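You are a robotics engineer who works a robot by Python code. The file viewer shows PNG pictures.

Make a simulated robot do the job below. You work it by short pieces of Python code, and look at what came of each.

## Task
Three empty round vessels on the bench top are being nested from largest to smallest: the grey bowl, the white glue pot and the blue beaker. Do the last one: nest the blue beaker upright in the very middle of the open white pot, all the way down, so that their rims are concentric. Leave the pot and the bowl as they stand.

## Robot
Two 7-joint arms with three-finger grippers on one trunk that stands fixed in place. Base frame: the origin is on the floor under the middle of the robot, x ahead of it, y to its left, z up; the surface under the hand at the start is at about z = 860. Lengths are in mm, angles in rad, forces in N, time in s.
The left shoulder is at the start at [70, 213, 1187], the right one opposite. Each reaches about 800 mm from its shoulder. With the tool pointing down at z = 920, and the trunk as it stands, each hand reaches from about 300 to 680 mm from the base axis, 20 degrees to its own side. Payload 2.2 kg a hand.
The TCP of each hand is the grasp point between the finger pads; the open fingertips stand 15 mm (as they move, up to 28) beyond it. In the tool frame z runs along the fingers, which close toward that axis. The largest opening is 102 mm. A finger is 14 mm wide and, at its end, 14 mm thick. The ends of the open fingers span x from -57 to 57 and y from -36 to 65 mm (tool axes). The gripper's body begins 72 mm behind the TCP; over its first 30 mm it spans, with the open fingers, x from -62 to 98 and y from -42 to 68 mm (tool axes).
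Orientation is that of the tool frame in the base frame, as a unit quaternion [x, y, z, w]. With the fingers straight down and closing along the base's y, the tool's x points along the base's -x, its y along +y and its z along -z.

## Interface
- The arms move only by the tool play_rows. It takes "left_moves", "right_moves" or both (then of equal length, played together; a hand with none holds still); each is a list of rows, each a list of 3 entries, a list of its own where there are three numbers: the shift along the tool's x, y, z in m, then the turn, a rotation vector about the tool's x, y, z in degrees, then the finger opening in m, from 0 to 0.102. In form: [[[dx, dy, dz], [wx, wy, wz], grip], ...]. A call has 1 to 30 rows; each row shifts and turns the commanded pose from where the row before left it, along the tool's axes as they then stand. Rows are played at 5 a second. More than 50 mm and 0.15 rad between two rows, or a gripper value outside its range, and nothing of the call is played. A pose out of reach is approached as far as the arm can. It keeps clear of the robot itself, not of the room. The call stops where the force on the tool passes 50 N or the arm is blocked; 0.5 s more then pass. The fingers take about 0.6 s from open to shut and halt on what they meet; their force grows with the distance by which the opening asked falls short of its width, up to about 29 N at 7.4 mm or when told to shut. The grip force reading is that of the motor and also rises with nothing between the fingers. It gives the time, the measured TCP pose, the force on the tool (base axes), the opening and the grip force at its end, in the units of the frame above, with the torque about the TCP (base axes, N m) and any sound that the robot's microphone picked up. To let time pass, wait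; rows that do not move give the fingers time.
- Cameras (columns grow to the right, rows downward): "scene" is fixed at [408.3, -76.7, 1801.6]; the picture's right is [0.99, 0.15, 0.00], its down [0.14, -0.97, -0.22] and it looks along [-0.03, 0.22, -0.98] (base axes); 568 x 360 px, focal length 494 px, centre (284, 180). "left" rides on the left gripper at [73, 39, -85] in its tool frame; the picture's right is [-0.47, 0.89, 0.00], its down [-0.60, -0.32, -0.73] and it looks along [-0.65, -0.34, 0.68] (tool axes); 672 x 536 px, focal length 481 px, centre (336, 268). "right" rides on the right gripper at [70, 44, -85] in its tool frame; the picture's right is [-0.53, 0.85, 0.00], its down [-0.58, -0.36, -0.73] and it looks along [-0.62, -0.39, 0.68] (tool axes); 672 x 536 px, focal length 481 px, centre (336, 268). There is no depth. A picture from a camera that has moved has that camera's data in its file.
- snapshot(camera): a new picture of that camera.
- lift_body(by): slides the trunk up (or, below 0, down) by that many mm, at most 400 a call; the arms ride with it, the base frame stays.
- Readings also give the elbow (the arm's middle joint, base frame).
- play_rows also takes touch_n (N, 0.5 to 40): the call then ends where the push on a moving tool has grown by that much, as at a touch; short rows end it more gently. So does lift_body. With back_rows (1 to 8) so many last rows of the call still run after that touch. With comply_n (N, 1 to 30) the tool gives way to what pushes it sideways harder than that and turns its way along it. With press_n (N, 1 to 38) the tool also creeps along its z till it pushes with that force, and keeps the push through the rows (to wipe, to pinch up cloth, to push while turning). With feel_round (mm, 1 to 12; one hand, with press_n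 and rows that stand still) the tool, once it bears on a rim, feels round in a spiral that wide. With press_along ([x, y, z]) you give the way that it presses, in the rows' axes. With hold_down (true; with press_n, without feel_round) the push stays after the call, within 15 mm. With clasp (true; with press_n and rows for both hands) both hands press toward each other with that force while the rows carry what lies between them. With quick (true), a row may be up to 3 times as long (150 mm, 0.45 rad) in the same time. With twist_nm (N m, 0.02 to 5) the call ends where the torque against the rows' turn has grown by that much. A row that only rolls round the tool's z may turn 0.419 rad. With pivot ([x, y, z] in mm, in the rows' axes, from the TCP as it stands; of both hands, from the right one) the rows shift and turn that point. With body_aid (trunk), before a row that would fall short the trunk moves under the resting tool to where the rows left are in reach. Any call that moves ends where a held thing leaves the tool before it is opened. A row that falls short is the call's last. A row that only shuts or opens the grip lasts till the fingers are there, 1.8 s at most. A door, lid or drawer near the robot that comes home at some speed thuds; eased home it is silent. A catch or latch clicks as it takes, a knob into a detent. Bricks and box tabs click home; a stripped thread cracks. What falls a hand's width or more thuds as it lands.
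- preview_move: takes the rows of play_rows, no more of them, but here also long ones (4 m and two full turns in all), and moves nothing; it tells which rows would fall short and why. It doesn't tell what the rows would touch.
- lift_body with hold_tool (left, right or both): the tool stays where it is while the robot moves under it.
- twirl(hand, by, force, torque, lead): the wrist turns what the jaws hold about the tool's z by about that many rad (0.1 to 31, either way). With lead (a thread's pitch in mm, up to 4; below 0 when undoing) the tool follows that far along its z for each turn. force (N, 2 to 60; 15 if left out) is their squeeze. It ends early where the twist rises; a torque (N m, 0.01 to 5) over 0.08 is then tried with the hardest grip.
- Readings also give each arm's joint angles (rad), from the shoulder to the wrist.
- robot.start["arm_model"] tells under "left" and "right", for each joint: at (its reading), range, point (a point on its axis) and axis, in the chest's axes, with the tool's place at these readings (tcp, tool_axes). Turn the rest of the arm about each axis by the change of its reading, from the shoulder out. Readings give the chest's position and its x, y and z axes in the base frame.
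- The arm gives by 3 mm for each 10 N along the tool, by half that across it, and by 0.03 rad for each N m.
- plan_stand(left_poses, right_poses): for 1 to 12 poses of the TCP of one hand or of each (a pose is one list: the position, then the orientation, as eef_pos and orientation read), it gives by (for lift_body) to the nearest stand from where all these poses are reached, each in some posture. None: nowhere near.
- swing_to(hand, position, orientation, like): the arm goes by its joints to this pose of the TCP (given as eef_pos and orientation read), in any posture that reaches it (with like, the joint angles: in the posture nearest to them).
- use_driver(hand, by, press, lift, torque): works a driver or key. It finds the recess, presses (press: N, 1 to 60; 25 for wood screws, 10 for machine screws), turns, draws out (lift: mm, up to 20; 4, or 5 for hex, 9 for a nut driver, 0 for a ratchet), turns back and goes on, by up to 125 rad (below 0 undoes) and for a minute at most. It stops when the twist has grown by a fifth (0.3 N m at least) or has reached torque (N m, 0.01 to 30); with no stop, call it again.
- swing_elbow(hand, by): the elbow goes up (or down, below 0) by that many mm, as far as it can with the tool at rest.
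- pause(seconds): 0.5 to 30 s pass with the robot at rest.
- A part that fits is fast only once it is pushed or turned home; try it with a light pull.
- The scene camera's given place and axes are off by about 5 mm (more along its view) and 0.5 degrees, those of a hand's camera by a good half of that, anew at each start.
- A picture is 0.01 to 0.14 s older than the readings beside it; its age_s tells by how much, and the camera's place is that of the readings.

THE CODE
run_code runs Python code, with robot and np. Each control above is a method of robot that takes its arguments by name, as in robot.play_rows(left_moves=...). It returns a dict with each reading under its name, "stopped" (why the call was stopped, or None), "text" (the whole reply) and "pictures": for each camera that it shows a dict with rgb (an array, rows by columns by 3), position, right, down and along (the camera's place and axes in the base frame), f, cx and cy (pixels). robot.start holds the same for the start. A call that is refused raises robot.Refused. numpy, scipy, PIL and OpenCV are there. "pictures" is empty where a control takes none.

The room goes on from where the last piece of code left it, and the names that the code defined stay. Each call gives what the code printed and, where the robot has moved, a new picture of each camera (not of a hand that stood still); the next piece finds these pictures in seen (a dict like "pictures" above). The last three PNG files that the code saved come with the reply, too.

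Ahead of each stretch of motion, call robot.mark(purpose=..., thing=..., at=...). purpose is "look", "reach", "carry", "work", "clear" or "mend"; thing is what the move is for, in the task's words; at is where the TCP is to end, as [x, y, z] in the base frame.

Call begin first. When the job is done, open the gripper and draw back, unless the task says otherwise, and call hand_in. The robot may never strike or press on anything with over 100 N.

Request:
begin()

```text
The code runs in /workdir/runs/start0.
clock: 0.0
left_eef_pos: [523.1, 243.5, 1200.9]
left_orientation: [-0.001, 1.0, 0.0, 0.0]
left_ft_force: [0.7, 0.9, -0.2]
left_torque: [-0.01, 0.01, 0.01]
left_gripper_width: 99.7
left_grip_force: 0.1
left_joint angles: [1.967, 0.641, -1.45, 1.223, 1.766, -2.011, 0.646]
left_elbow: [307.9, 372.9, 1291.0]
right_eef_pos: [438.6, -186.0, 1256.7]
right_orientation: [0.001, 1.0, 0.0, 0.0]
right_ft_force: [0.0, -0.1, -0.2]
right_torque: [0.01, -0.02, 0.0]
right_gripper_width: 99.5
right_grip_force: 0.1
right_joint angles: [2.197, 0.651, -1.529, 1.487, -1.073, 2.011, -2.18]
right_elbow: [276.8, -377.3, 1338.6]
trunk travel left (down, up): [-725.0, 215.0]
chest position: [0.0, 0.9, 1187.1]
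chest axes: [[1.0, -0.0002, 0.0], [0.0002, 1.0, 0.0], [0.0, 0.0, 1.0]]
at 0 s; pictures: scene, right, left
```

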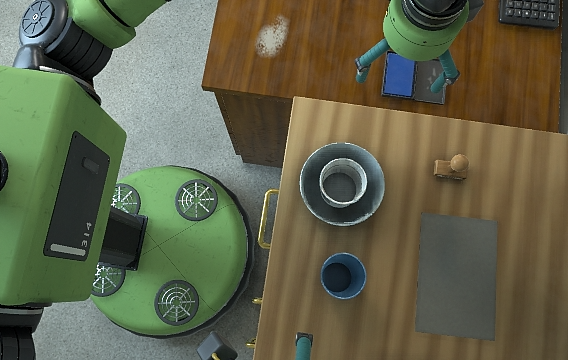

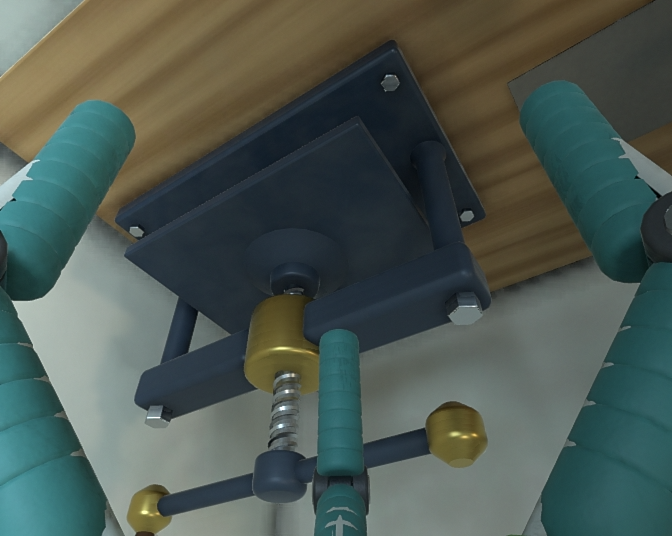

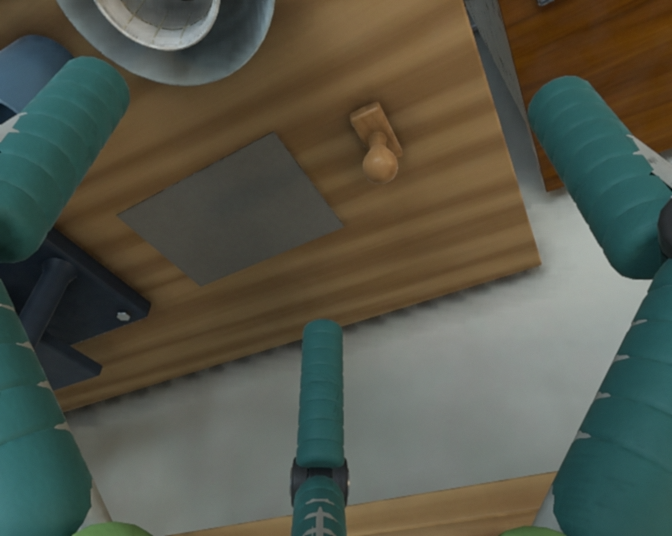

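```python
from PIL import Image
import cv2
S=robot.start
print(S.keys())
for k,p in S['pictures'].items():
    print(k,{a:(np.round(b,4).tolist() if a!='rgb' else b.shape) for a,b in p.items()})
print(S['arm_model'])
p=S['pictures']['scene']
im=Image.fromarray(p['rgb']).crop((280,125,410,315)).resize((130*6,190*6),Image.BICUBIC); im.save('a.png')
im=Image.fromarray(S['pictures']['left']['rgb']).crop((0,0,336,200)).resize((1344,800),Image.BICUBIC); im.save('b.png')
Image.fromarray(p['rgb']).resize((568*2,720),Image.BICUBIC).save('c.png')
```

```text
dict_keys(['stopped', 'text', 'clock', 'left_eef_pos', 'left_orientation', 'left_ft_force', 'left_torque', 'left_gripper_width', 'left_grip_force', 'left_joint angles', 'left_elbow', 'right_eef_pos', 'right_orientation', 'right_ft_force', 'right_torque', 'right_gripper_width', 'right_grip_force', 'right_joint angles', 'right_elbow', 'trunk travel left (down, up)', 'chest position', 'chest axes', 'pictures', 'arm_model'])
scene {'position': [408.3, -76.7, 1801.6], 'right': [0.9894, 0.1451, 0.0], 'down': [0.1416, -0.9654, -0.2191], 'along': [-0.0318, 0.2168, -0.9757], 'f': 494.5, 'cx': 284.0, 'cy': 180.0, 'age_s': 0.077, 'rgb': (360, 568, 3)}
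right {'position': [370.5, -140.2, 1342.5], 'right': [0.5358, 0.8443, 0.0015], 'down': [0.5756, -0.3665, 0.7309], 'along': [0.6177, -0.3908, -0.6824], 'f': 480.6, 'cx': 336.0, 'cy': 268.0, 'age_s': 0.026, 'rgb': (536, 672, 3)}
left {'position': [450.4, 280.5, 1286.1], 'right': [0.4646, 0.8856, 0.0006], 'down': [0.6031, -0.3169, 0.7321], 'along': [0.6484, -0.3398, -0.6813], 'f': 480.6, 'cx': 336.0, 'cy': 268.0, 'age_s': 0.027, 'rgb': (536, 672, 3)}
{'left': {'at': [1.96734, 0.64088, -1.45037, 1.2226, 1.76592, -2.0101, 0.64647], 'range': [[-1.15192, 2.96706], [-0.40143, 2.56563], [-2.56563, 2.56563], [0.03491, 2.51327], [-2.86234, 2.86234], [-2.00713, 2.00713], [-3.00197, 3.00197]], 'point': [[70.0, 146.2, 0.0], [70.0, 213.3, 0.0], [136.9, 267.4, 28.0], [307.4, 370.7, 103.1], [386.9, 346.2, 146.1], [523.8, 243.2, 226.6], [523.8, 243.2, 171.6]], 'axis': [[0.0, -1.0, 0.0], [-0.3862, 0.0, 0.9224], [-0.7394, -0.5979, -0.3096], [0.4497, -0.0964, -0.888], [-0.7233, 0.544, -0.4254], [-0.6013, -0.799, 0.0005], [0.0002, 0.0005, 1.0]], 'slides': [False, False, False, False, False, False, False], 'tcp': [523.8, 243.1, 13.1], 'tool_axes': [[-1.0, -0.0013, 0.0002], [-0.0013, 1.0, -0.0005], [-0.0002, -0.0005, -1.0]]}, 'right': {'at': [2.19667, 0.65048, -1.52908, 1.48754, -1.07268, 2.00992, -2.17904], 'range': [[-1.15192, 2.96706], [-0.40143, 2.56563], [-2.56563, 2.56563], [0.03491, 2.51327], [-2.86234, 2.86234], [-2.00713, 2.00713], [-3.00197, 3.00197]], 'point': [[70.0, -146.2, 0.0], [70.0, -213.3, 0.0], [128.4, -268.1, 42.2], [277.9, -373.1, 151.7], [341.4, -326.2, 202.1], [439.5, -185.7, 282.6], [439.5, -185.7, 227.6]], 'axis': [[0.0, -1.0, 0.0], [0.5857, 0.0, -0.8105], [0.645, -0.6055, 0.4662], [-0.6057, -0.0331, 0.795], [0.518, 0.7421, 0.4255], [-0.82, 0.5723, 0.0001], [0.0001, 0.0003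, -1.0]], 'slides': [False, False, False, False, False, False, False], 'tcp': [439.5, -185.6, 69.1], 'tool_axes': [[-1.0, 0.001, -0.0001], [0.001, 1.0, 0.0003], [0.0001, 0.0003, -1.0]]}}
at 0 s; pictures: a.png, b.png, c.png
```

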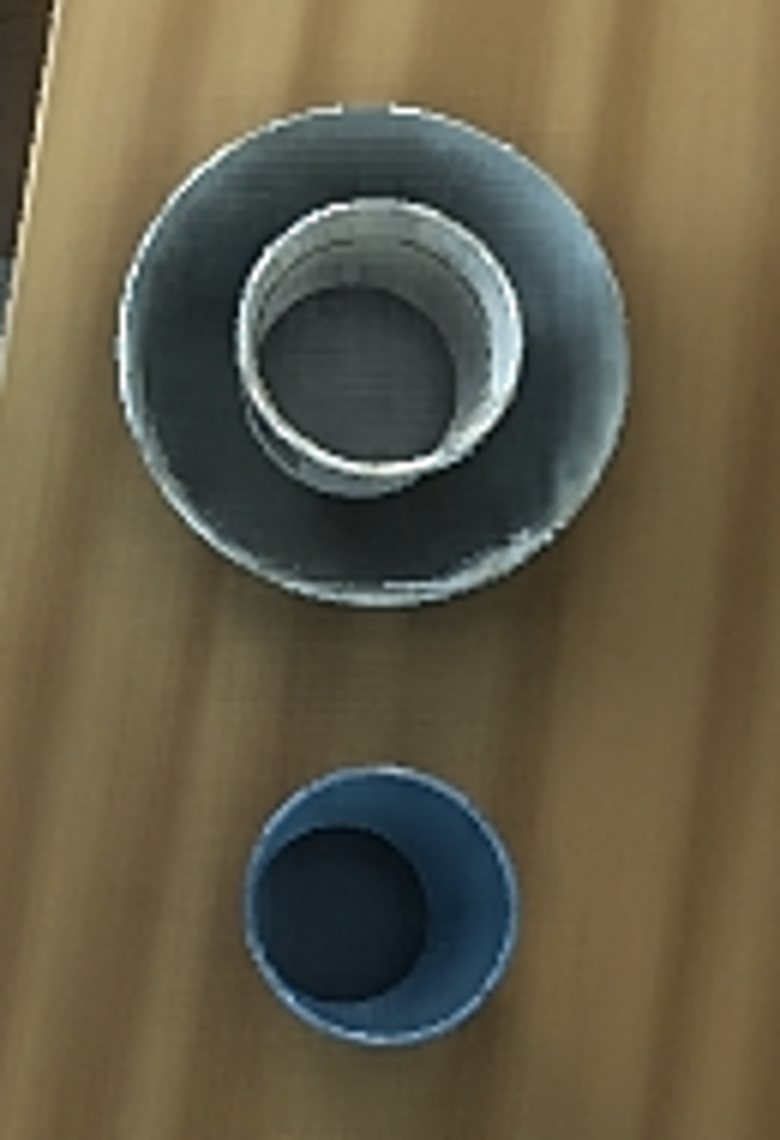

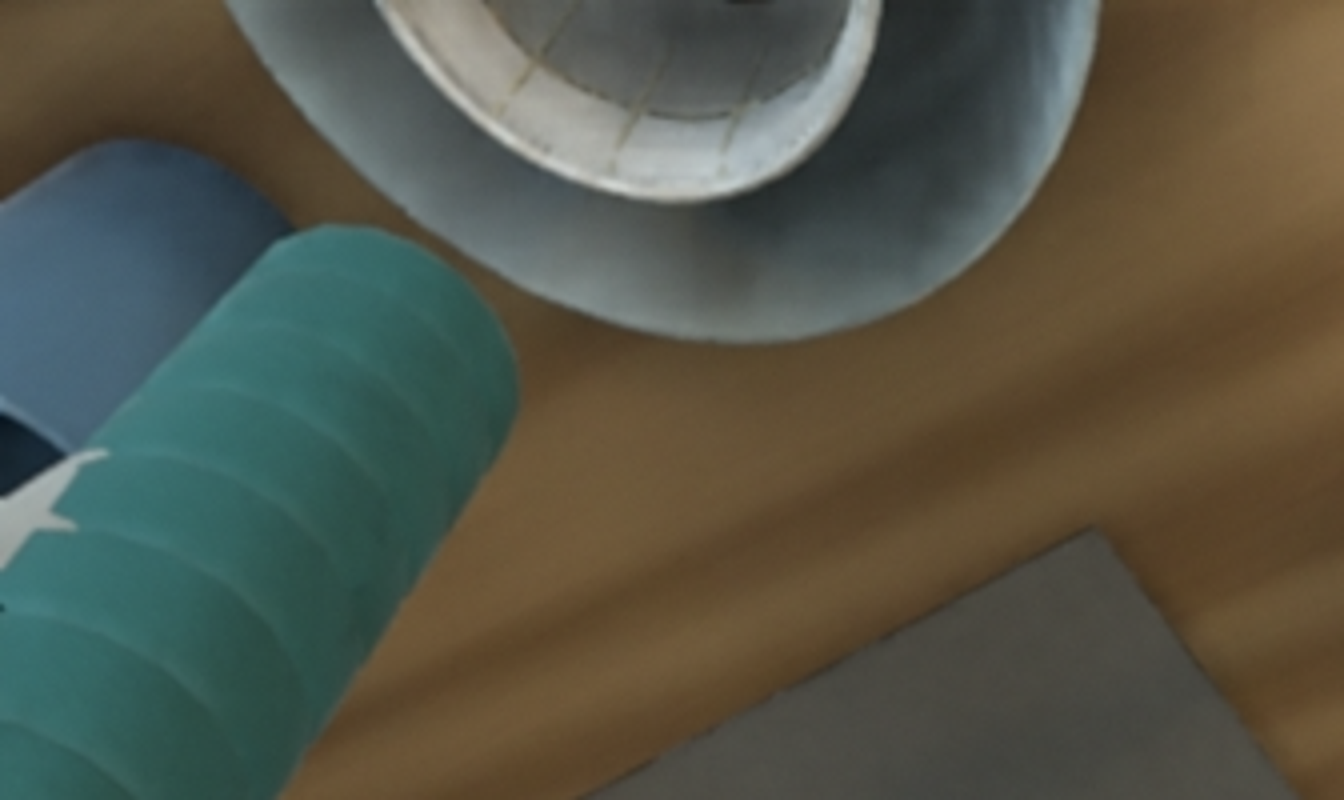

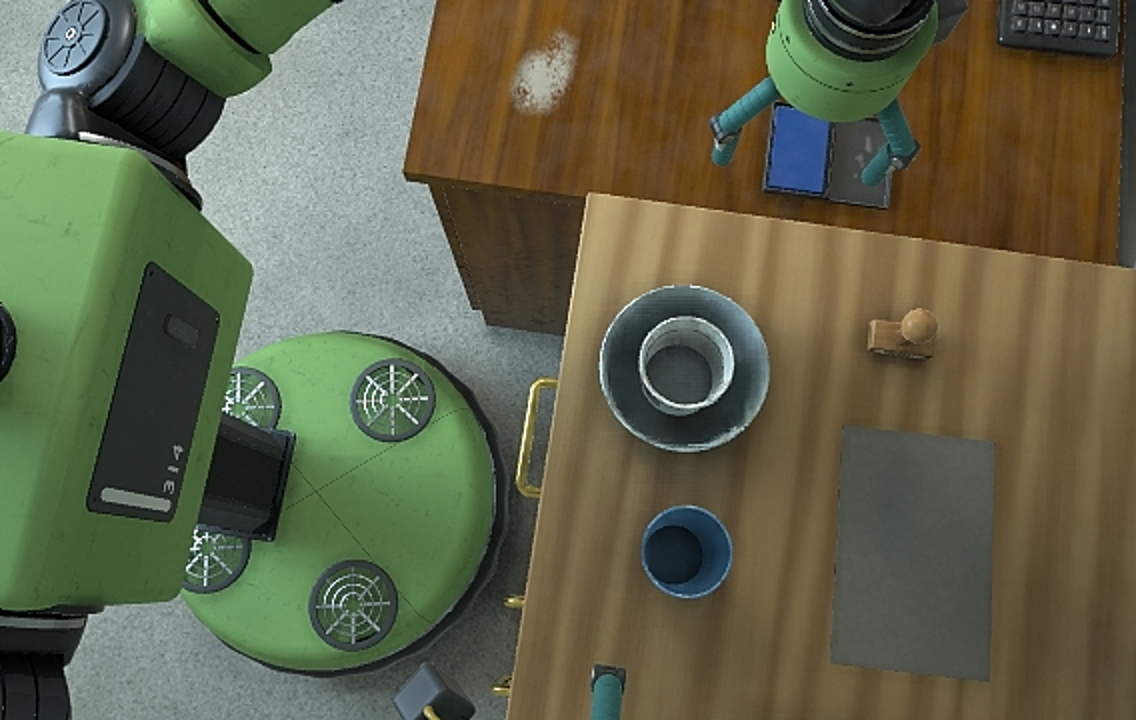

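```python
from scipy.optimize import least_squares
from scipy.ndimage import map_coordinates, gaussian_filter
from scipy.spatial.transform import Rotation as R
def cam(p): return np.array(p['position'],float),np.array([p['right'],p['down'],p['along']],float),p['f'],p['cx'],p['cy']
def proj(p,X):
    c,M,f,cx,cy=cam(p); q=(np.atleast_2d(X)-c)@M.T
    return np.c_[cx+f*q[:,0]/q[:,2],cy+f*q[:,1]/q[:,2]]
def ray(p,uv):
    c,M,f,cx,cy=cam(p); uv=np.atleast_2d(uv).astype(float)
    return c,np.c_[(uv[:,0]-cx)/f,(uv[:,1]-cy)/f,np.ones(len(uv))]@M
def onz(p,uv,z):
    c,d=ray(p,uv); return c+d*((z-c[2])/d[:,2])[:,None]
def circfit(P):
    A=np.c_[2*P[:,0],2*P[:,1],np.ones(len(P))]; s=np.linalg.lstsq(A,(P[:,:2]**2).sum(1),rcond=None)[0]
    r=np.sqrt(s[2]+s[0]**2+s[1]**2); return s[0],s[1],r,np.std(np.hypot(P[:,0]-s[0],P[:,1]-s[1]))
def tri(obs):
    A=np.zeros((3,3));b=np.zeros(3)
    for p,uv in obs:
        c,d=ray(p,uv); d=d[0]/np.linalg.norm(d[0]); N=np.eye(3)-np.outer(d,d); A+=N;b+=N@c
    X=np.linalg.solve(A,b); return X,[np.round(proj(p,X)[0]-uv,1) for p,uv in obs]
def avg(camn,n=6):
    ps=[robot.snapshot(camera=camn)['pictures'][camn] for i in range(n)]
    p=dict(ps[-1]); p['rgb']=np.mean([q['rgb'].astype(float) for q in ps],0); return p
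sc0=avg('scene'); l0=avg('left',3)
def crop(p,box,s,name,curves=(),gamma=1.0):
    a=(255*(np.clip(p['rgb'],0,255)/255.)**gamma).astype(np.uint8)
    im=np.array(Image.fromarray(a).crop(box).resize(((box[2]-box[0])*s,(box[3]-box[1])*s),Image.BICUBIC))
    for uv,col in curves:
        for u,v in uv:
            if abs(u)<5000 and abs(v)<5000: cv2.circle(im,(int(round((u-box[0])*s)),int(round((v-box[1])*s))),1,col,-1)
    Image.fromarray(im).save(name)
A=lambda pts:np.array(pts)/6+[280,125]
B=lambda pts:np.array(pts)/4.
bk=A([(245,905),(382,766),(519,907),(382,1048)])
bkb=A([(253,914),(340,827),(427,914),(340,1002)])
pot=A([(238,340),(380,198),(523,338),(380,477)])
potb=A([(258,375),(357,287),(456,385),(290,312),(430,318)])
bowl=A([(117,355),(370,103),(630,355),(378,607)])
potL=B([(376,0),(430,75),(500,140),(580,184),(670,203),(760,188),(830,135),(870,65),(882,0)])
bowlL=B([(226,0),(300,108),(400,205),(520,285),(640,332),(750,344),(860,326),(960,273),(1040,185),(1085,90),(1101,0)])
for z in (900,915,930,945,960,975,990):
    print(z,'bk',np.round(circfit(onz(sc0,bk,z)),1),'pot',np.round(circfit(onz(sc0,pot,z)),1),np.round(circfit(onz(l0,potL,z)),1),'bowl',np.round(circfit(onz(sc0,bowl,z)),1),np.round(circfit(onz(l0,bowlL,z)),1))
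for z in (860,865,870): print(z,np.round(circfit(onz(sc0,bkb,z)),1),np.round(circfit(onz(sc0,potb,z)),1))
for a,b in [((421.5,212.5),(274,131)),((498,220),(344,226)),((495,341),(201,286)),((415.5,331),(118,215))]:
    print(tri([(sc0,a),(l0,b)]))
crop(sc0,(290,130,400,310),7,'a.png',gamma=.7)
```

```text
900 bk [ 5.102e+02 -3.510e+01  4.110e+01  2.000e-01] pot [4.890e+02 1.378e+02 4.440e+01 1.000e-01] [4.902e+02 1.110e+02 4.780e+01 1.000e-01] bowl [4.873e+02 1.330e+02 8.000e+01 2.000e-01] [4.884e+02 1.192e+02 8.230e+01 2.000e-01]
915 bk [ 5.085e+02 -3.570e+01  4.040e+01  2.000e-01] pot [4.876e+02 1.343e+02 4.370e+01 1.000e-01] [4.886e+02 1.176e+02 4.590e+01 1.000e-01] bowl [4.860e+02 1.295e+02 7.860e+01 2.000e-01] [4.869e+02 1.255e+02 7.910e+01 2.000e-01]
930 bk [ 5.068e+02 -3.640e+01  3.970e+01  2.000e-01] pot [4.863e+02 1.307e+02 4.300e+01 1.000e-01] [4.871e+02 1.242e+02 4.410e+01 1.000e-01] bowl [4.847e+02 1.261e+02 7.730e+01 2.000e-01] [4.854e+02 1.318e+02 7.590e+01 2.000e-01]
945 bk [ 5.051e+02 -3.710e+01  3.910e+01  2.000e-01] pot [4.849e+02 1.271e+02 4.220e+01 1.000e-01] [4.855e+02 1.308e+02 4.220e+01 1.000e-01] bowl [4.834e+02 1.226e+02 7.600e+01 2.000e-01] [4.84e+02 1.38e+02 7.27e+01 2.00e-01]
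960 bk [ 5.034e+02 -3.780e+01  3.840e+01  2.000e-01] pot [4.836e+02 1.236e+02 4.150e+01 1.000e-01] [4.840e+02 1.374e+02 4.040e+01 1.000e-01] bowl [4.821e+02 1.191e+02 7.460e+01 2.000e-01] [4.825e+02 1.443e+02 6.950e+01 2.000e-01]
975 bk [ 5.017e+02 -3.850e+01  3.770e+01  2.000e-01] pot [4.823e+02 1.200e+02 4.070e+01 1.000e-01] [4.824e+02 1.440e+02 3.850e+01 1.000e-01] bowl [4.808e+02 1.156e+02 7.330e+01 2.000e-01] [4.810e+02 1.506e+02 6.630e+01 1.000e-01]
990 bk [ 5.00e+02 -3.92e+01  3.70e+01  2.00e-01] pot [4.809e+02 1.164e+02 4.000e+01 1.000e-01] [4.809e+02 1.505e+02 3.660e+01 1.000e-01] bowl [4.795e+02 1.121e+02 7.200e+01 2.000e-01] [4.795e+02 1.568e+02 6.310e+01 1.000e-01]
860 [ 5.021e+02 -3.770e+01  2.690e+01  2.000e-01] [4.871e+02 1.307e+02 3.210e+01 2.000e-01]
865 [ 5.016e+02 -3.790e+01  2.680e+01  2.000e-01] [4.866e+02 1.296e+02 3.190e+01 2.000e-01]
870 [ 5.011e+02 -3.810e+01  2.660e+01  2.000e-01] [4.862e+02 1.285e+02 3.180e+01 2.000e-01]
(array([648.35546165, 107.21844107, 862.23816623]), [array([ 0.2, -0.1]), array([-0.3, -0.3])])
(array([792.03369076, 112.80222835, 865.17341422]), [array([-0.4,  0.2]), array([0.5, 0.4])])
(array([ 800.16110471, -108.50791305,  862.38499223]), [array([ 0.2, -0. ]), array([-0.3, -0.2])])
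(array([ 656.08083714, -112.07888203,  862.55538871]), [array([ 0.3, -0. ]), array([-0.4, -0.3])])
at 0 s; pictures: a.png
```

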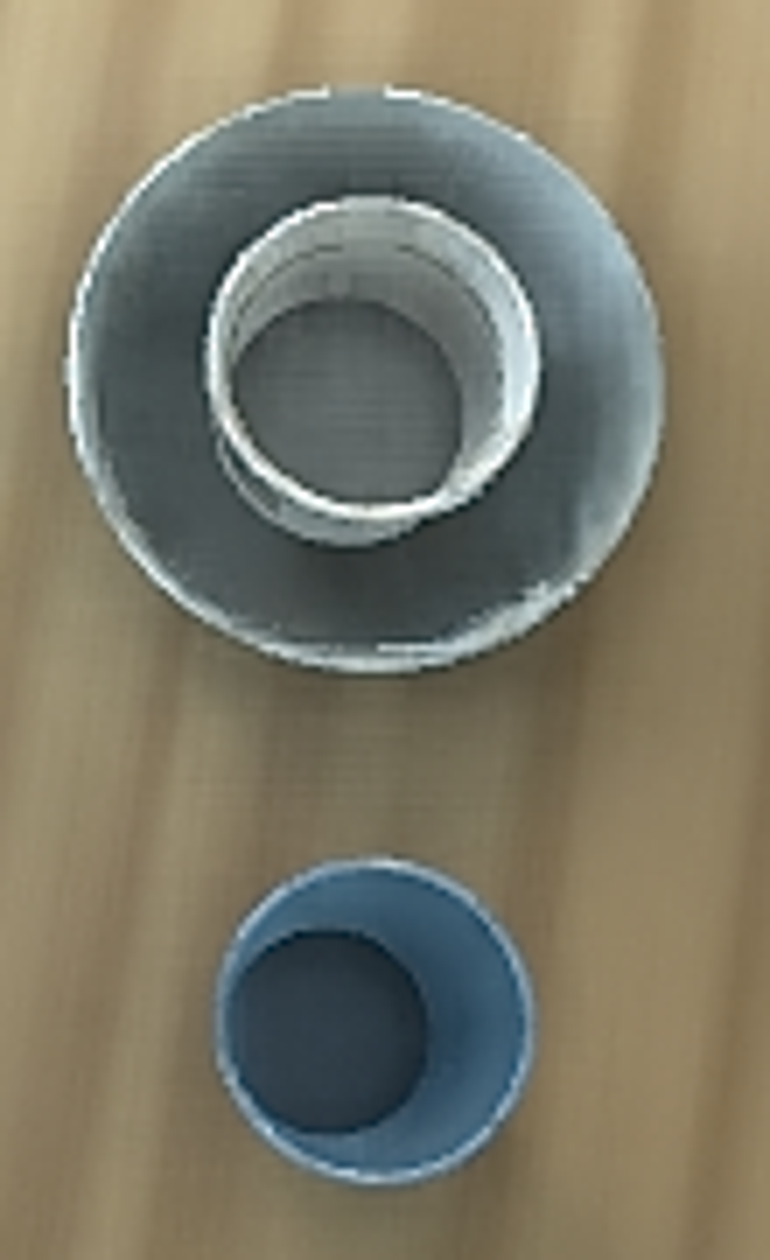

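```python
np.set_printoptions(suppress=True,linewidth=160)
from scipy.interpolate import CubicSpline
def Rdown(yaw): return R.from_euler('z',yaw,degrees=True)*R.from_quat([0,1,0,0])
def rows_from(p0,R0,poses):
    rows=[];p=np.array(p0,float);Rc=R0
    for q,Rq,g in poses:
        rows.append([(Rc.inv().apply(np.array(q)-p)/1000).tolist(),(Rc.inv()*Rq).as_rotvec(degrees=True).tolist(),float(g)])
        p=np.array(q,float);Rc=Rq
    return rows
def ease(n):
    t=np.arange(1,n+1)/n; return 0.5*t+0.5*(3*t**2-2*t**3)
def line(p0,R0,p1,R1,n,g):
    rv=(R0.inv()*R1).as_rotvec()
    return [(np.array(p0)+(np.array(p1)-np.array(p0))*s,R0*R.from_rotvec(rv*s),g) for s in ease(n)]
def pose(r): return np.array(r['left_eef_pos'],float),R.from_quat(r['left_orientation'])
p0,R0=pose(S)
YAW=-45
W1=np.array([517,175,1125.]);W2=np.array([501.6,-38,1025.])
ps1=line(p0,R0,W1,Rdown(YAW),7,.102)
ps=ps1+[(W2,Rdown(YAW),.102),([501.6,-38,962],Rdown(YAW),.102),([501.6,-38,1065],Rdown(YAW),.07),([486,128,1065],Rdown(YAW),.07),([486,128,968],Rdown(YAW),.07)]
print(robot.preview_move(left_moves=rows_from(p0,R0,ps))['text'])
# camera mount in the tool frame, predicted view
c,M,*_=cam(l0); ct=R0.inv().apply(c-p0); Mt=R0.inv().apply(M)
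def fake(p,Rr):
    m=Rr.apply(Mt); return dict(position=p+Rr.apply(ct),right=m[0],down=m[1],along=m[2],f=480.6,cx=336,cy=268)
def circ(x,y,z,r,n=90):
    t=np.linspace(0,2*np.pi,n,endpoint=False); return np.c_[x+r*np.cos(t),y+r*np.sin(t),np.full(n,z)]
for W in (W1,W2):
    for C in ((485.6,128.5,940,42.6),(501.6,-38,975,37.7)):
        uv=proj(fake(W,Rdown(YAW)),circ(*C)); print(uv.min(0).round(),uv.max(0).round())
```

```text
every row is in reach
[181. -29.] [335. 125.]
[184. 258.] [285. 323.]
[  267. -3828.] [1278. -570.]
[218.   1.] [460. 221.]
at 0 s; pictures: scene
```

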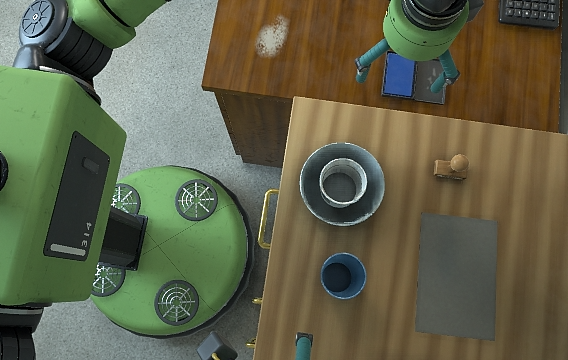

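```python
W1=np.array([513,180,1108.])
robot.mark(purpose='reach',thing='blue beaker',at=[501.6,-38,962])
r1=robot.play_rows(left_moves=rows_from(p0,R0,line(p0,R0,W1,Rdown(YAW),7,.102)))
print(r1['text'])
l1=avg('left',3)
crop(l1,(120,0,420,360),3,'a.png',[(proj(l1,circ(485.6,128.5,940,42.6)),(255,0,0)),(proj(l1,circ(501.6,-38,975,37.7)),(255,0,0)),(proj(l1,circ(501.6,-38,861,29)),(255,255,0))],gamma=.8)
```

```text
clock: 1.9
left_eef_pos: [512.2, 179.8, 1106.6]
left_orientation: [0.384, 0.923, 0.001, 0.0]
left_ft_force: [0.8, 0.7, -0.6]
left_torque: [0.03, 0.03, -0.02]
left_gripper_width: 99.7
left_grip_force: 0.1
left_joint angles: [1.895, 0.641, -1.627, 1.501, 1.82, -1.73, 0.084]
left_elbow: [314.5, 368.3, 1269.7]
right_eef_pos: [438.6, -186.2, 1256.6]
right_orientation: [0.001, 1.0, 0.0, 0.0]
right_ft_force: [-0.2, 0.8, 0.5]
right_torque: [-0.01, -0.02, 0.0]
right_gripper_width: 99.5
right_grip_force: 0.1
right_joint angles: [2.196, 0.653, -1.529, 1.491, -1.073, 2.009, -2.178]
right_elbow: [277.0, -374.8, 1338.1]
left joints allow a turn about the tool's z of: [2.967, -2.967]
trunk travel left (down, up): [-725.0, 215.0]
chest position: [-0.1, -0.6, 1188.2]
chest axes: [[1.0, 0.0, 0.0], [0.0, 1.0, 0.0001], [0.0, -0.0001, 1.0]]
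at 2 s; pictures: scene, left, a.png
```

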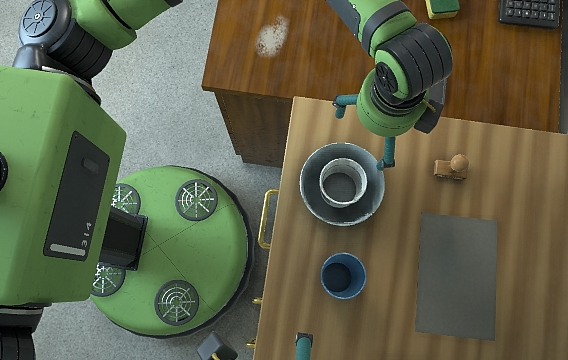

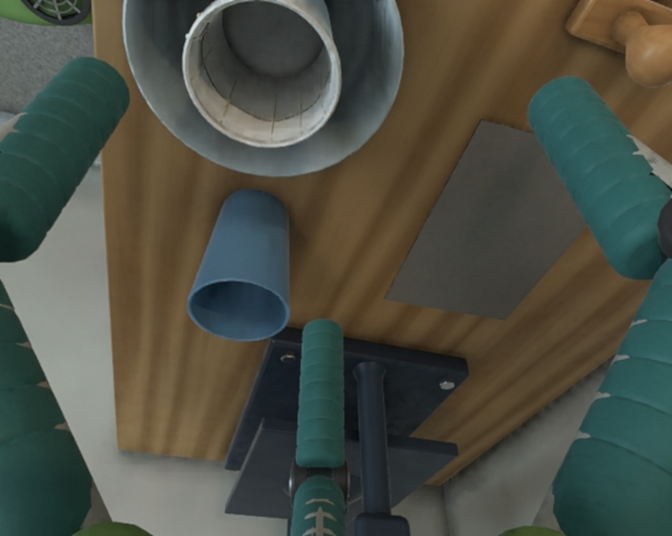

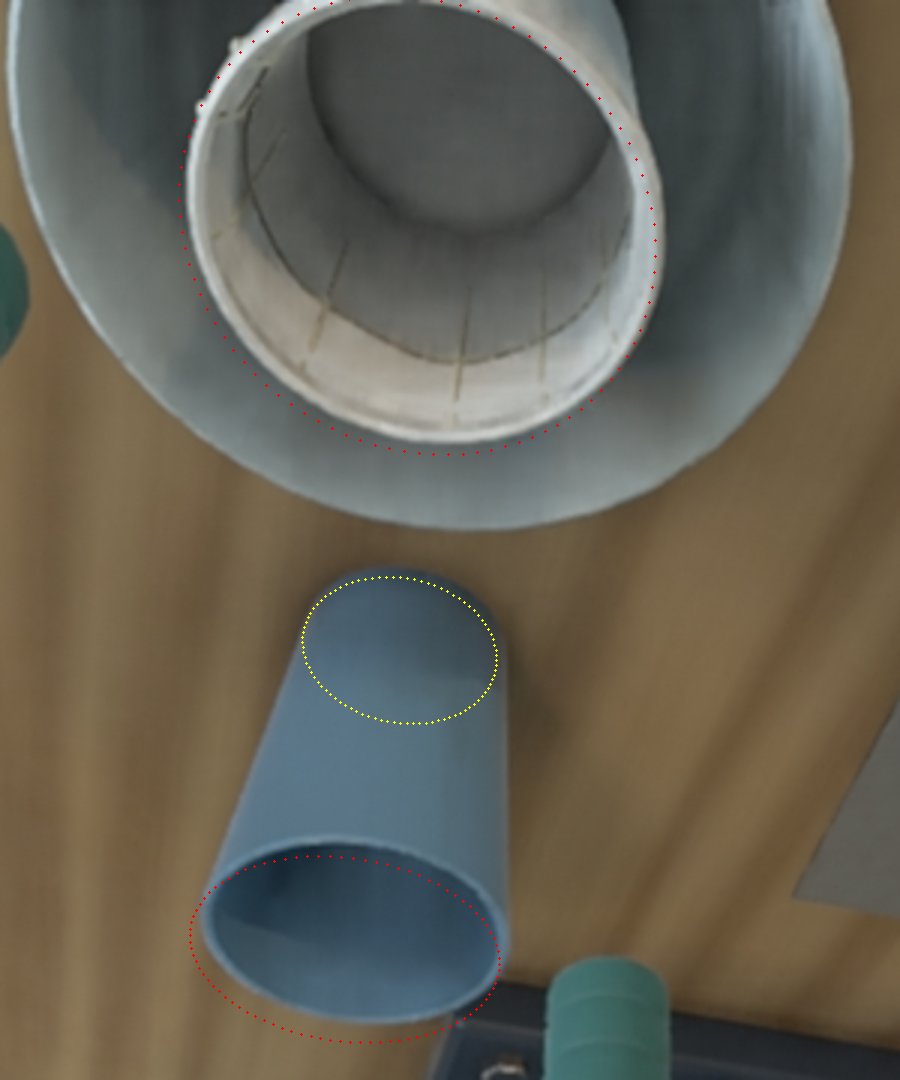

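```python
def refine(p,seed,z,w=2.5,n=120,sign=0,keep=None,sig=0.6,it=2,thr=3,C=None):
    img=gaussian_filter(np.asarray(p['rgb'],float),(sig,sig,0)); H,W=img.shape[:2]
    if C is None: x,y,r,_=circfit(onz(p,seed,z))
    else: x,y,r=C
    for k in range(it):
        uv=proj(p,circ(x,y,z,r,n)); t=np.roll(uv,-1,0)-np.roll(uv,1,0); nn=np.c_[t[:,1],-t[:,0]]; nn/=np.linalg.norm(nn,axis=1)[:,None]
        out=proj(p,circ(x,y,z,r+.5,n))-uv; nn*=np.sign((out*nn).sum(1))[:,None]
        s=np.arange(-w,w+.01,.1); pts=[]
        for a,b in zip(uv,nn):
            if not(w+1<a[0]<W-w-1 and w+1<a[1]<H-w-1): continue
            if keep is not None and not keep(*a): continue
            q=a+s[:,None]*b
            pr=np.stack([map_coordinates(img[...,c],[q[:,1]-.5,q[:,0]-.5],order=3,prefilter=False) for c in range(3)],1)
            g=np.gradient(pr,.1,axis=0)
            m=np.linalg.norm(g,axis=1) if sign==0 else sign*g.sum(1)/1.73
            i=m.argmax()
            if 1<i<len(s)-2 and m[i]>thr: pts.append(q[i])
        pts=np.array(pts)
        for j in range(3):
            P=onz(p,pts,z); x,y,r,sd=circfit(P); e=np.abs(np.hypot(P[:,0]-x,P[:,1]-y)-r); pts=pts[e<max(2.3*sd,.1)]
    print(len(pts),np.round([x,y,r,sd],2)); return pts
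Cc=lambda pts:np.array(pts)/3+[120,0]
obs=[]
obs.append(('sc0','pot',refine(sc0,pot,940,1.2,sign=-1)))
obs.append(('sc0','bowl',refine(sc0,bowl,921,1.2,sign=-1)))
obs.append(('sc0','bk',refine(sc0,bk,972,1.2,sign=-1)))
obs.append(('sc0','bkfloor',refine(sc0,bkb,864,1.2,sign=1,keep=lambda u,v:u>328)))
obs.append(('sc0','potfloor',refine(sc0,potb,868,1.2,sign=1,keep=lambda u,v:v<194 and u>326)))
obs.append(('l0','pot',refine(l0,potL,940,sign=-1)))
obs.append(('l0','bowl',refine(l0,bowlL,921)))
obs.append(('l1','pot',refine(l1,Cc([(187,190),(230,320),(330,412),(450,443),(580,400),(666,240),(630,105),(520,20),(260,25)]),940,sign=-1,keep=lambda u,v:not(u>270 and v<42))))
obs.append(('l1','bowl',refine(l1,Cc([(7,60),(50,260),(190,430),(470,530),(720,445),(852,150),(828,10)]),921)))
obs.append(('l1','bk',refine(l1,Cc([(201,915),(240,980),(380,1024),(470,1003),(509,945),(460,868),(340,834),(240,858)]),972,w=1.6,sign=-1,thr=2)))
obs.append(('l1','potfloor',refine(l1,Cc([(307,70),(335,155),(400,212),(490,232),(570,198),(608,150)]),868,sign=1,thr=1.5,keep=lambda u,v:v>20 and not(u>300 and v<52))))
pics=dict(sc0=sc0,l0=l0,l1=l1)
crop(l1,(120,0,420,360),3,'a.png',[(o[2],(255,0,0)) for o in obs if o[0]=='l1'],gamma=.8)
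crop(sc0,(290,130,400,310),7,'b.png',[(o[2],(255,0,0)) for o in obs if o[0]=='sc0'],gamma=.8)
```

```text
111 [485.1  128.35  42.47   0.21]
114 [485.25 128.44  77.89   0.25]
116 [501.62 -37.87  37.89   0.17]
78 [502.08 -37.94  27.12   0.21]
52 [485.6  128.47  33.02   0.18]
47 [485.25 128.55  43.01   0.1 ]
50 [485.74 128.08  78.11   0.14]
84 [486.35 131.5   42.4    0.21]
75 [486.4  131.44  77.78   0.17]
111 [502.82 -33.47  37.87   0.24]
40 [486.73 130.55  33.03   0.26]
at 2 s; pictures: a.png, b.png
```

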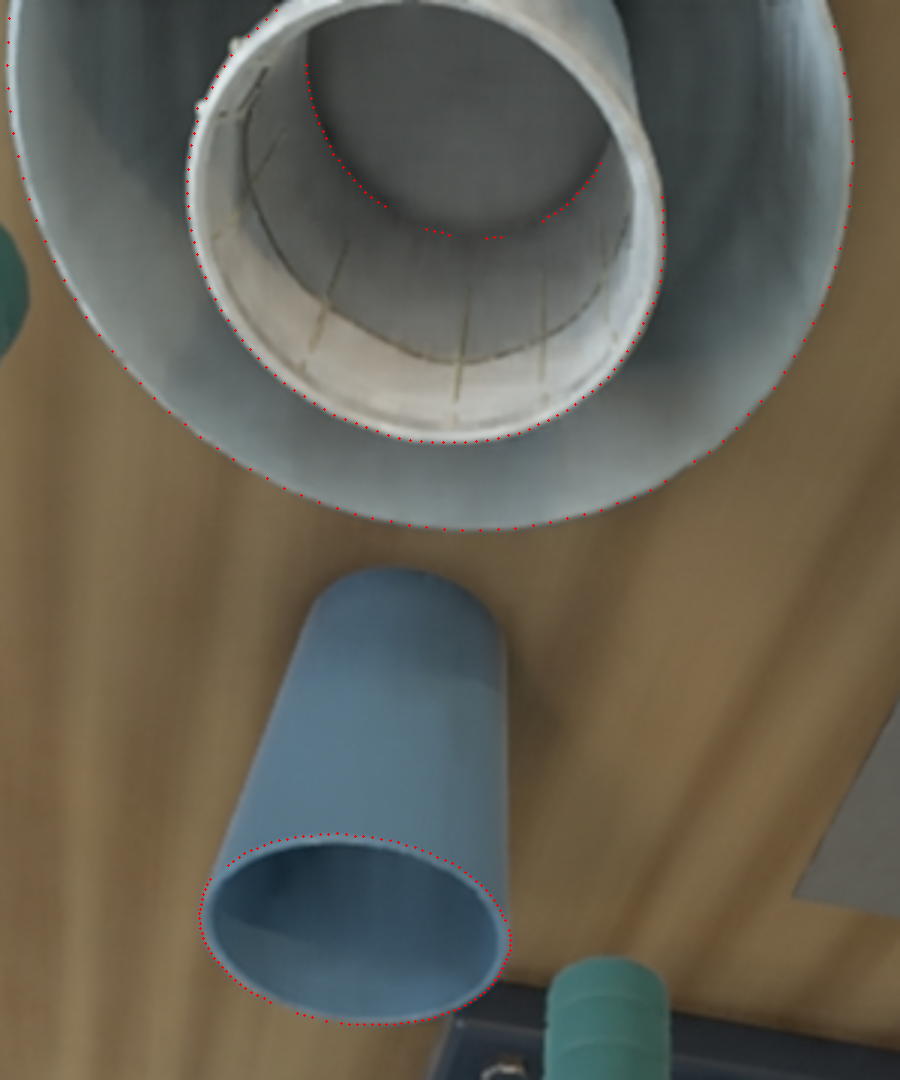

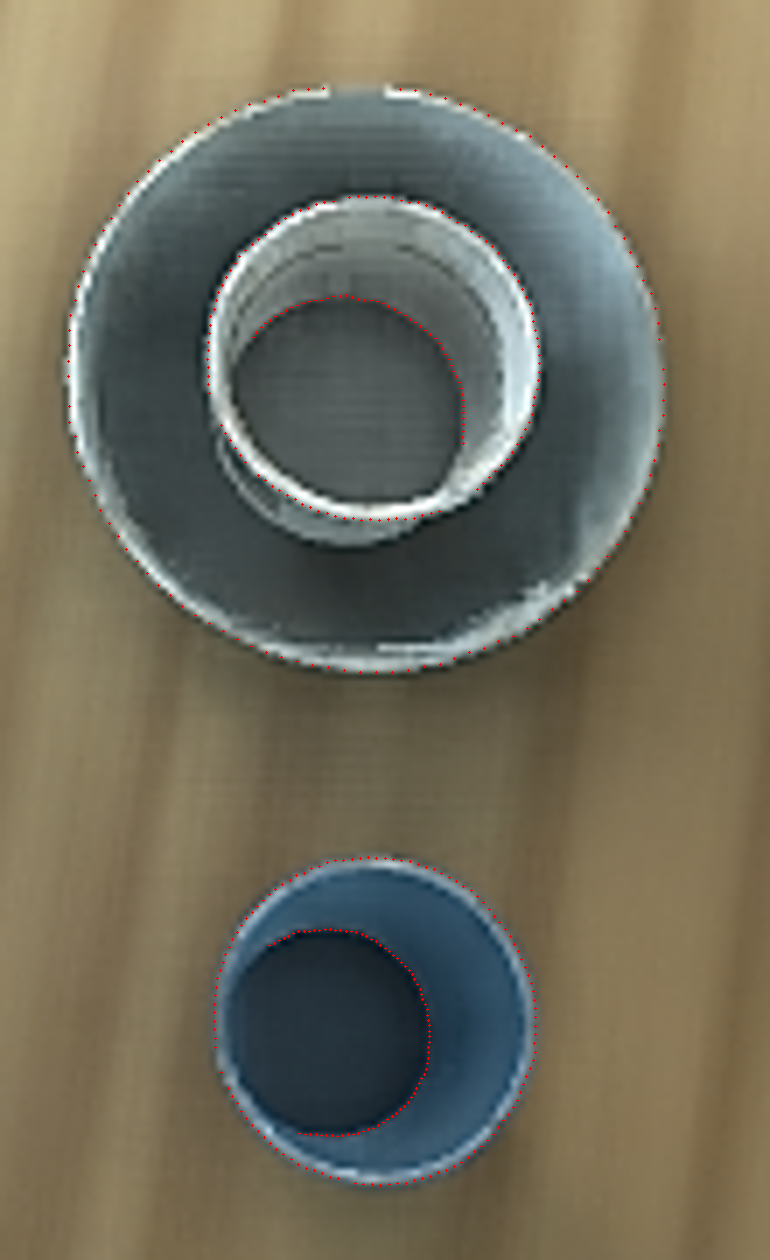

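```python
obs.append(('l1','bkbase',Cc([(313,605),(335,580),(365,568),(400,566),(440,574),(475,594),(497,620)])))
C0=dict(pot=[486,130,940,42.5],bowl=[486,130,921,78],bk=[502,-36,971,37.8],bkfloor=[502,-36,864,27],potfloor=[486,130,868,33],bkbase=[502,-36,860,30])
ptobs=[[('sc0',(421.5,212.5)),('l0',(274,131)),('l1',(481,119.5))],[('sc0',(495,341)),('l0',(201,286)),('l1',(503,320))],[('sc0',(415.5,331)),('l0',(118,215)),('l1',(385,298.5))],[('sc0',(498,220)),('l0',(344,226))]]
def adj(p,d):
    c,M,f,cx,cy=cam(p); M2=R.from_rotvec(d[3:]).as_matrix()@M
    q=dict(p); q.update(position=c+d[:3]@M,right=M2[0],down=M2[1],along=M2[2]); return q
def bundle(extra=None,show=True):
    names=list(C0); pn=list(pics)
    X0=[tri([(pics[k],uv) for k,uv in o])[0] for o in ptobs]
    x0=np.r_[np.zeros(12+6*len(pn)),np.ravel([C0[n] for n in names]),np.ravel(X0)]
    def un(x):
        P={k:adj(pics[k],x[:6] if k[0]=='s' else x[6:12]+x[12+6*i:18+6*i]) for i,k in enumerate(pn)}
        o=12+6*len(pn); C={n:x[o+4*i:o+4*i+4] for i,n in enumerate(names)}
        return P,C,x[o+4*len(names):].reshape(-1,3)
    def res(x):
        P,C,X=un(x); r=[x[:6]/[4,4,7,.007,.007,.007],x[6:12]/[2,2,3,.004,.004,.004],(x[12:12+6*len(pn)].reshape(-1,6)/[.4,.4,.4,.0012,.0012,.0012]).ravel()]
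        for k,n,uv in obs:
            c=C[n]; Q=onz(P[k],uv,c[2]); r.append((np.hypot(Q[:,0]-c[0],Q[:,1]-c[1])-c[3])/(.25*np.sqrt(max(len(uv)/8,1))*(2.5 if ('floor' in n or 'base' in n) else 1)))
        for o,Xi in zip(ptobs,X):
            for k,uv in o: r.append((proj(P[k],Xi)[0]-uv)/.8)
        r.append((X[:4,2]-X[:4,2].mean())/.3); r.append([(X[:4,2].mean()-.5-C['bkbase'][2])/.7])
        for a,b in (('pot','potfloor'),('bk','bkfloor'),('bk','bkbase')): r.append((C[a][:2]-C[b][:2])/.1)
        if extra: r.append(extra(C))
        return np.concatenate(r)
    s=least_squares(res,x0,x_scale='jac'); P,C,X=un(s.x); sd=np.sqrt(np.diag(np.linalg.inv(s.jac.T@s.jac))); o=12+6*len(pn)
    if show:
        print('cost',round(s.cost,1),'scene',s.x[:6].round(4),'hand',s.x[6:12].round(4))
        for i,n in enumerate(names): print(n,C[n].round(2),sd[o+4*i:o+4*i+4].round(2))
        print(X.round(1))
    return P,C,s.x
P,C,xx=bundle()
```

```text
cost 25.3 scene [ 3.7656  0.8469 -1.7962 -0.0005  0.0009 -0.0018] hand [ 0.9056  0.973   2.6228 -0.0018 -0.0021 -0.0027]
pot [488.6  128.94 936.71  42.71] [1.07 1.28 3.46 0.36]
bowl [488.69 129.   917.72  78.31] [1.08 1.29 3.59 0.63]
bk [505.1  -38.21 967.95  38.17] [1.36 2.37 3.3  0.32]
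bkfloor [505.11 -38.22 861.34  27.26] [1.37 2.37 7.   0.48]
potfloor [488.66 128.93 865.59  33.14] [1.07 1.28 4.26 0.54]
bkbase [505.11 -38.2  856.86  30.25] [1.37 2.37 4.18 0.6 ]
[[ 652.9  107.3  857.6]
 [ 804.5 -109.9  857.6]
 [ 660.3 -113.   857.6]
 [ 798.7  112.3  857.6]]
at 2 s; pictures: none, as the robot has not moved
```

```python
p1,R1=pose(r1)
W2=np.array([504.6,-38.0,1012.])
robot.mark(purpose='reach',thing='blue beaker',at=[504.6,-38,962])
r2=robot.play_rows(left_moves=rows_from(W1,Rdown(YAW),line(W1,Rdown(YAW),W2,Rdown(YAW),8,.102)))
print(r2['text'])
l2=avg('left',3); l2a=adj(l2,xx[6:12])
crop(l2,(170,0,520,300),3,'a.png',[(proj(l2a,circ(*C['bk'])),(255,0,0))],gamma=.8)
```

```text
clock: 4.1
left_eef_pos: [505.3, -37.1, 1012.3]
left_orientation: [0.383, 0.924, 0.001, -0.001]
left_ft_force: [-0.2, -0.7, -0.4]
left_torque: [0.01, 0.01, -0.02]
left_gripper_width: 99.7
left_grip_force: 0.1
left_joint angles: [1.738, 0.072, -1.695, 1.251, 1.763, -1.522, 0.38]
left_elbow: [368.9, 204.7, 1235.2]
right_eef_pos: [438.5, -186.1, 1256.8]
right_orientation: [0.001, 1.0, 0.0, 0.0]
right_ft_force: [-0.5, 1.1, -0.5]
right_torque: [-0.01, 0.02, -0.04]
right_gripper_width: 99.5
right_grip_force: 0.1
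right_joint angles: [2.196, 0.651, -1.529, 1.489, -1.073, 2.009, -2.178]
right_elbow: [275.8, -372.5, 1338.3]
left joints allow a turn about the tool's z of: [3.316, -2.618]
trunk travel left (down, up): [-725.0, 215.0]
chest position: [-0.2, -0.5, 1187.7]
chest axes: [[1.0, 0.0, 0.0], [0.0, 1.0, 0.0], [0.0, 0.0, 1.0]]
at 4 s; pictures: scene, left, a.png
```

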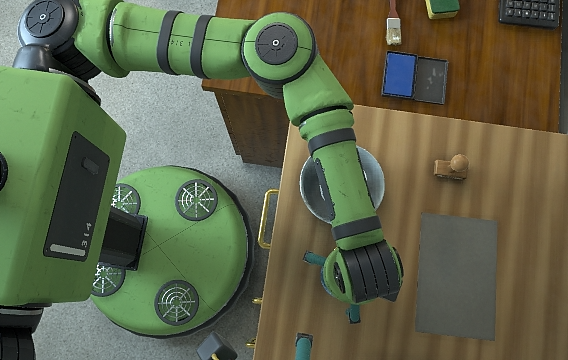

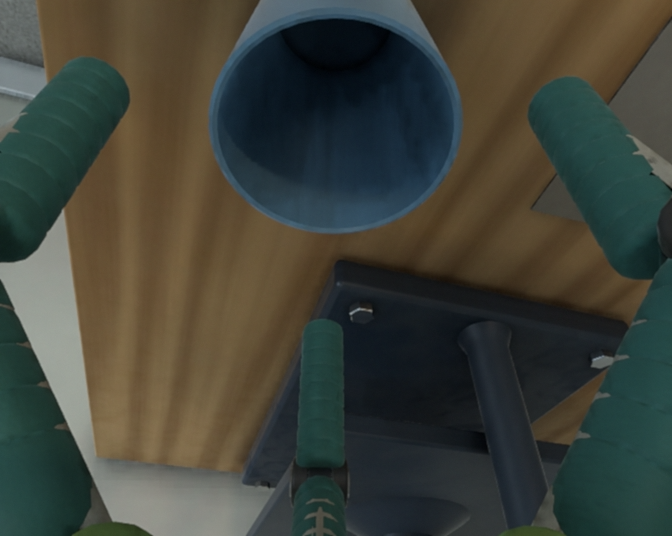

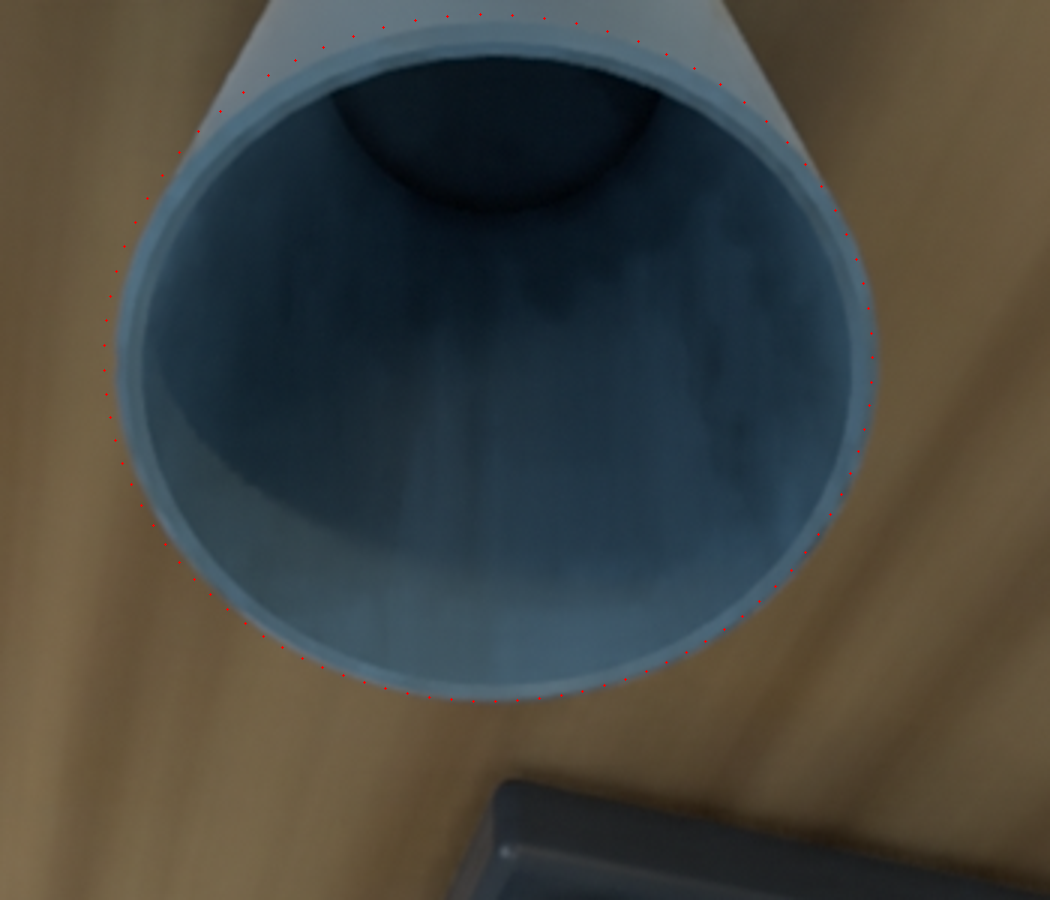

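```python
D=lambda pts:np.array(pts)/3+[170,0]
pics['l2']=l2
obs.append(('l2','bk',refine(l2,D([(117,360),(150,510),(300,657),(495,702),(700,650),(835,510),(879,360),(830,210),(495,20),(180,175)]),968,w=2.5,thr=2)))
ptobs[2].append(('l2',(531,210)))
P,C,xx=bundle()
crop(l2,(170,0,520,300),3,'a.png',[(obs[-1][2],(255,0,0)),(proj(P['l2'],circ(*C['bkfloor'])),(255,255,0))],gamma=.7)
```

```text
105 [504.23 -37.16  38.31   0.08]
cost 28.8 scene [ 4.5048  1.3564 -3.1096  0.0001  0.0014  0.0006] hand [ 0.905   1.0375  3.0188 -0.0025 -0.004  -0.0008]
pot [489.24 128.49 935.58  42.82] [0.98 0.98 2.43 0.14]
bowl [489.33 128.54 916.52  78.5 ] [0.99 0.99 2.46 0.23]
bk [506.21 -39.02 966.82  38.24] [1.08 1.17 2.42 0.13]
bkfloor [506.22 -39.04 859.6   27.35] [1.08 1.17 6.07 0.43]
potfloor [489.3  128.47 864.17  33.23] [0.99 0.99 2.98 0.48]
bkbase [506.22 -39.02 855.33  30.28] [1.08 1.17 2.73 0.54]
[[ 654.1  107.1  856. ]
 [ 806.7 -110.2  856. ]
 [ 662.4 -114.9  856. ]
 [ 800.2  112.6  856. ]]
at 4 s; pictures: a.png
```

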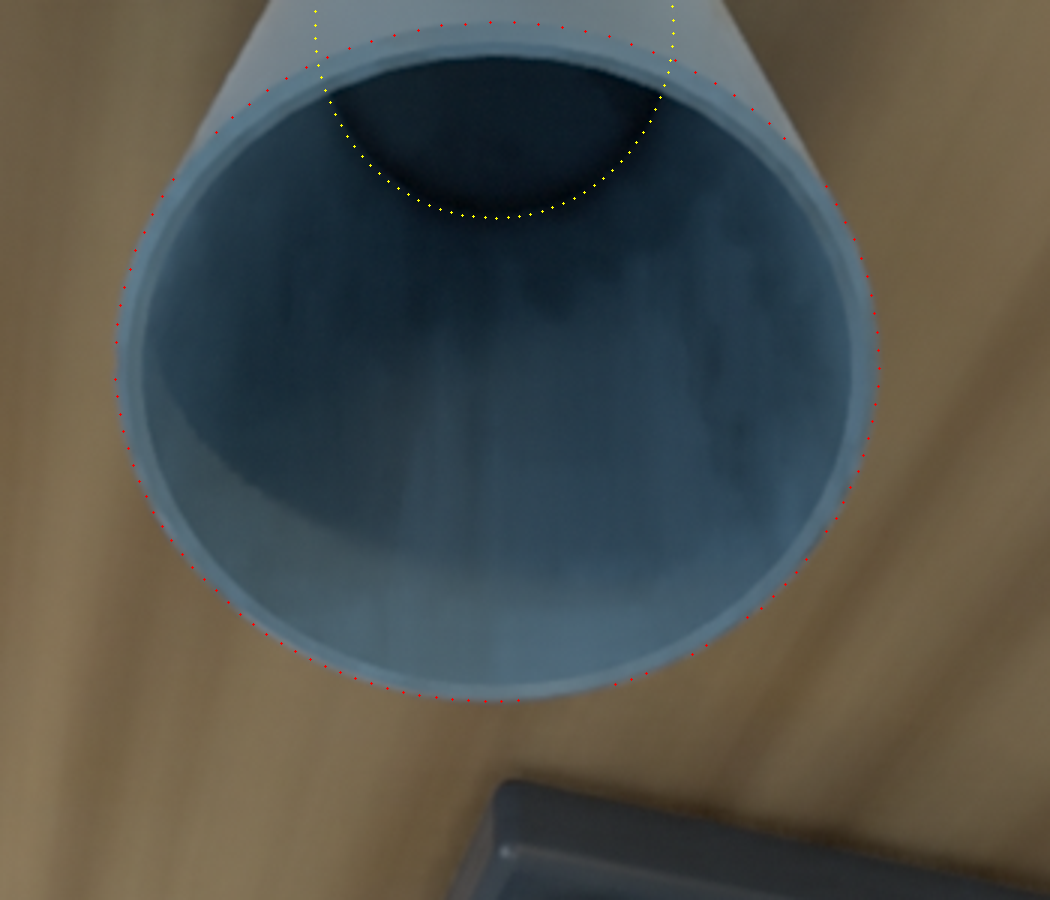

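```python
def tcp_from_cam(p):
    c,M,*_=cam(p); Rr=R.align_vectors(M,Mt)[0]; return (c-Rr.apply(ct)).round(2),(Rr*Rdown(YAW).inv()).as_rotvec().round(4)
print(tcp_from_cam(l1),r1['left_eef_pos'],tcp_from_cam(l2),r2['left_eef_pos'])
Ry=Rdown(YAW)
G=np.array([505.7,-39.3,961.5])
ps=line(W2,Ry,G,Ry,5,.102)
ps=[(q,Rq,g) for (q,Rq,_),g in zip(ps,[.102,.098,.094,.090,.086])]+[(G,Ry,.081),(G,Ry,.076),(G,Ry,.071),(G,Ry,.071),(G,Ry,.071)]
robot.mark(purpose='reach',thing='blue beaker',at=G.tolist())
r3=robot.play_rows(left_moves=rows_from(W2,Ry,ps))
print(r3['text'])
l3=avg('left',3); print(tcp_from_cam(l3))
crop(l3,(60,0,600,420),2,'a.png',[(proj(adj(l3,xx[6:12]),circ(*C['bk'])),(255,0,0))],gamma=.7)
```

```text
(array([ 513.8 ,  179.84, 1106.49]), array([ 0.005 ,  0.0007, -0.003 ])) [512.2, 179.8, 1106.6] (array([ 505.26,  -36.95, 1011.55]), array([ 0.0032, -0.    , -0.0004])) [505.3, -37.1, 1012.3]
clock: 6.7
left_eef_pos: [505.7, -40.2, 962.1]
left_orientation: [0.383, 0.924, 0.001, -0.001]
left_ft_force: [0.8, 0.5, 0.1]
left_mean force: [0.14, 0.4, 0.54]
left_torque: [0.01, 0.02, 0.0]
left_gripper_width: 70.7
left_grip_force: 6.1
left_joint angles: [1.646, 0.059, -1.731, 1.244, 1.693, -1.452, 0.386]
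left_elbow: [370.9, 203.7, 1204.3]
right_eef_pos: [438.5, -186.0, 1256.7]
right_orientation: [0.001, 1.0, 0.0, 0.0]
right_ft_force: [0.6, 1.3, -0.2]
right_mean force: [-0.06, 0.31, 0.2]
right_torque: [0.0, 0.03, -0.02]
right_gripper_width: 99.5
right_grip_force: 0.0
right_joint angles: [2.196, 0.651, -1.529, 1.489, -1.073, 2.009, -2.178]
right_elbow: [275.8, -372.5, 1338.3]
left joints allow a turn about the tool's z of: [3.316, -2.618]
trunk travel left (down, up): [-725.0, 215.0]
chest position: [-0.2, -0.5, 1187.7]
chest axes: [[1.0, 0.0, 0.0001], [0.0, 1.0, 0.0], [-0.0001, 0.0, 1.0]]
(array([505.46, -40.9 , 959.61]), array([0.0041, 0.0029, 0.0028]))
at 7 s; pictures: scene, left, a.png
```

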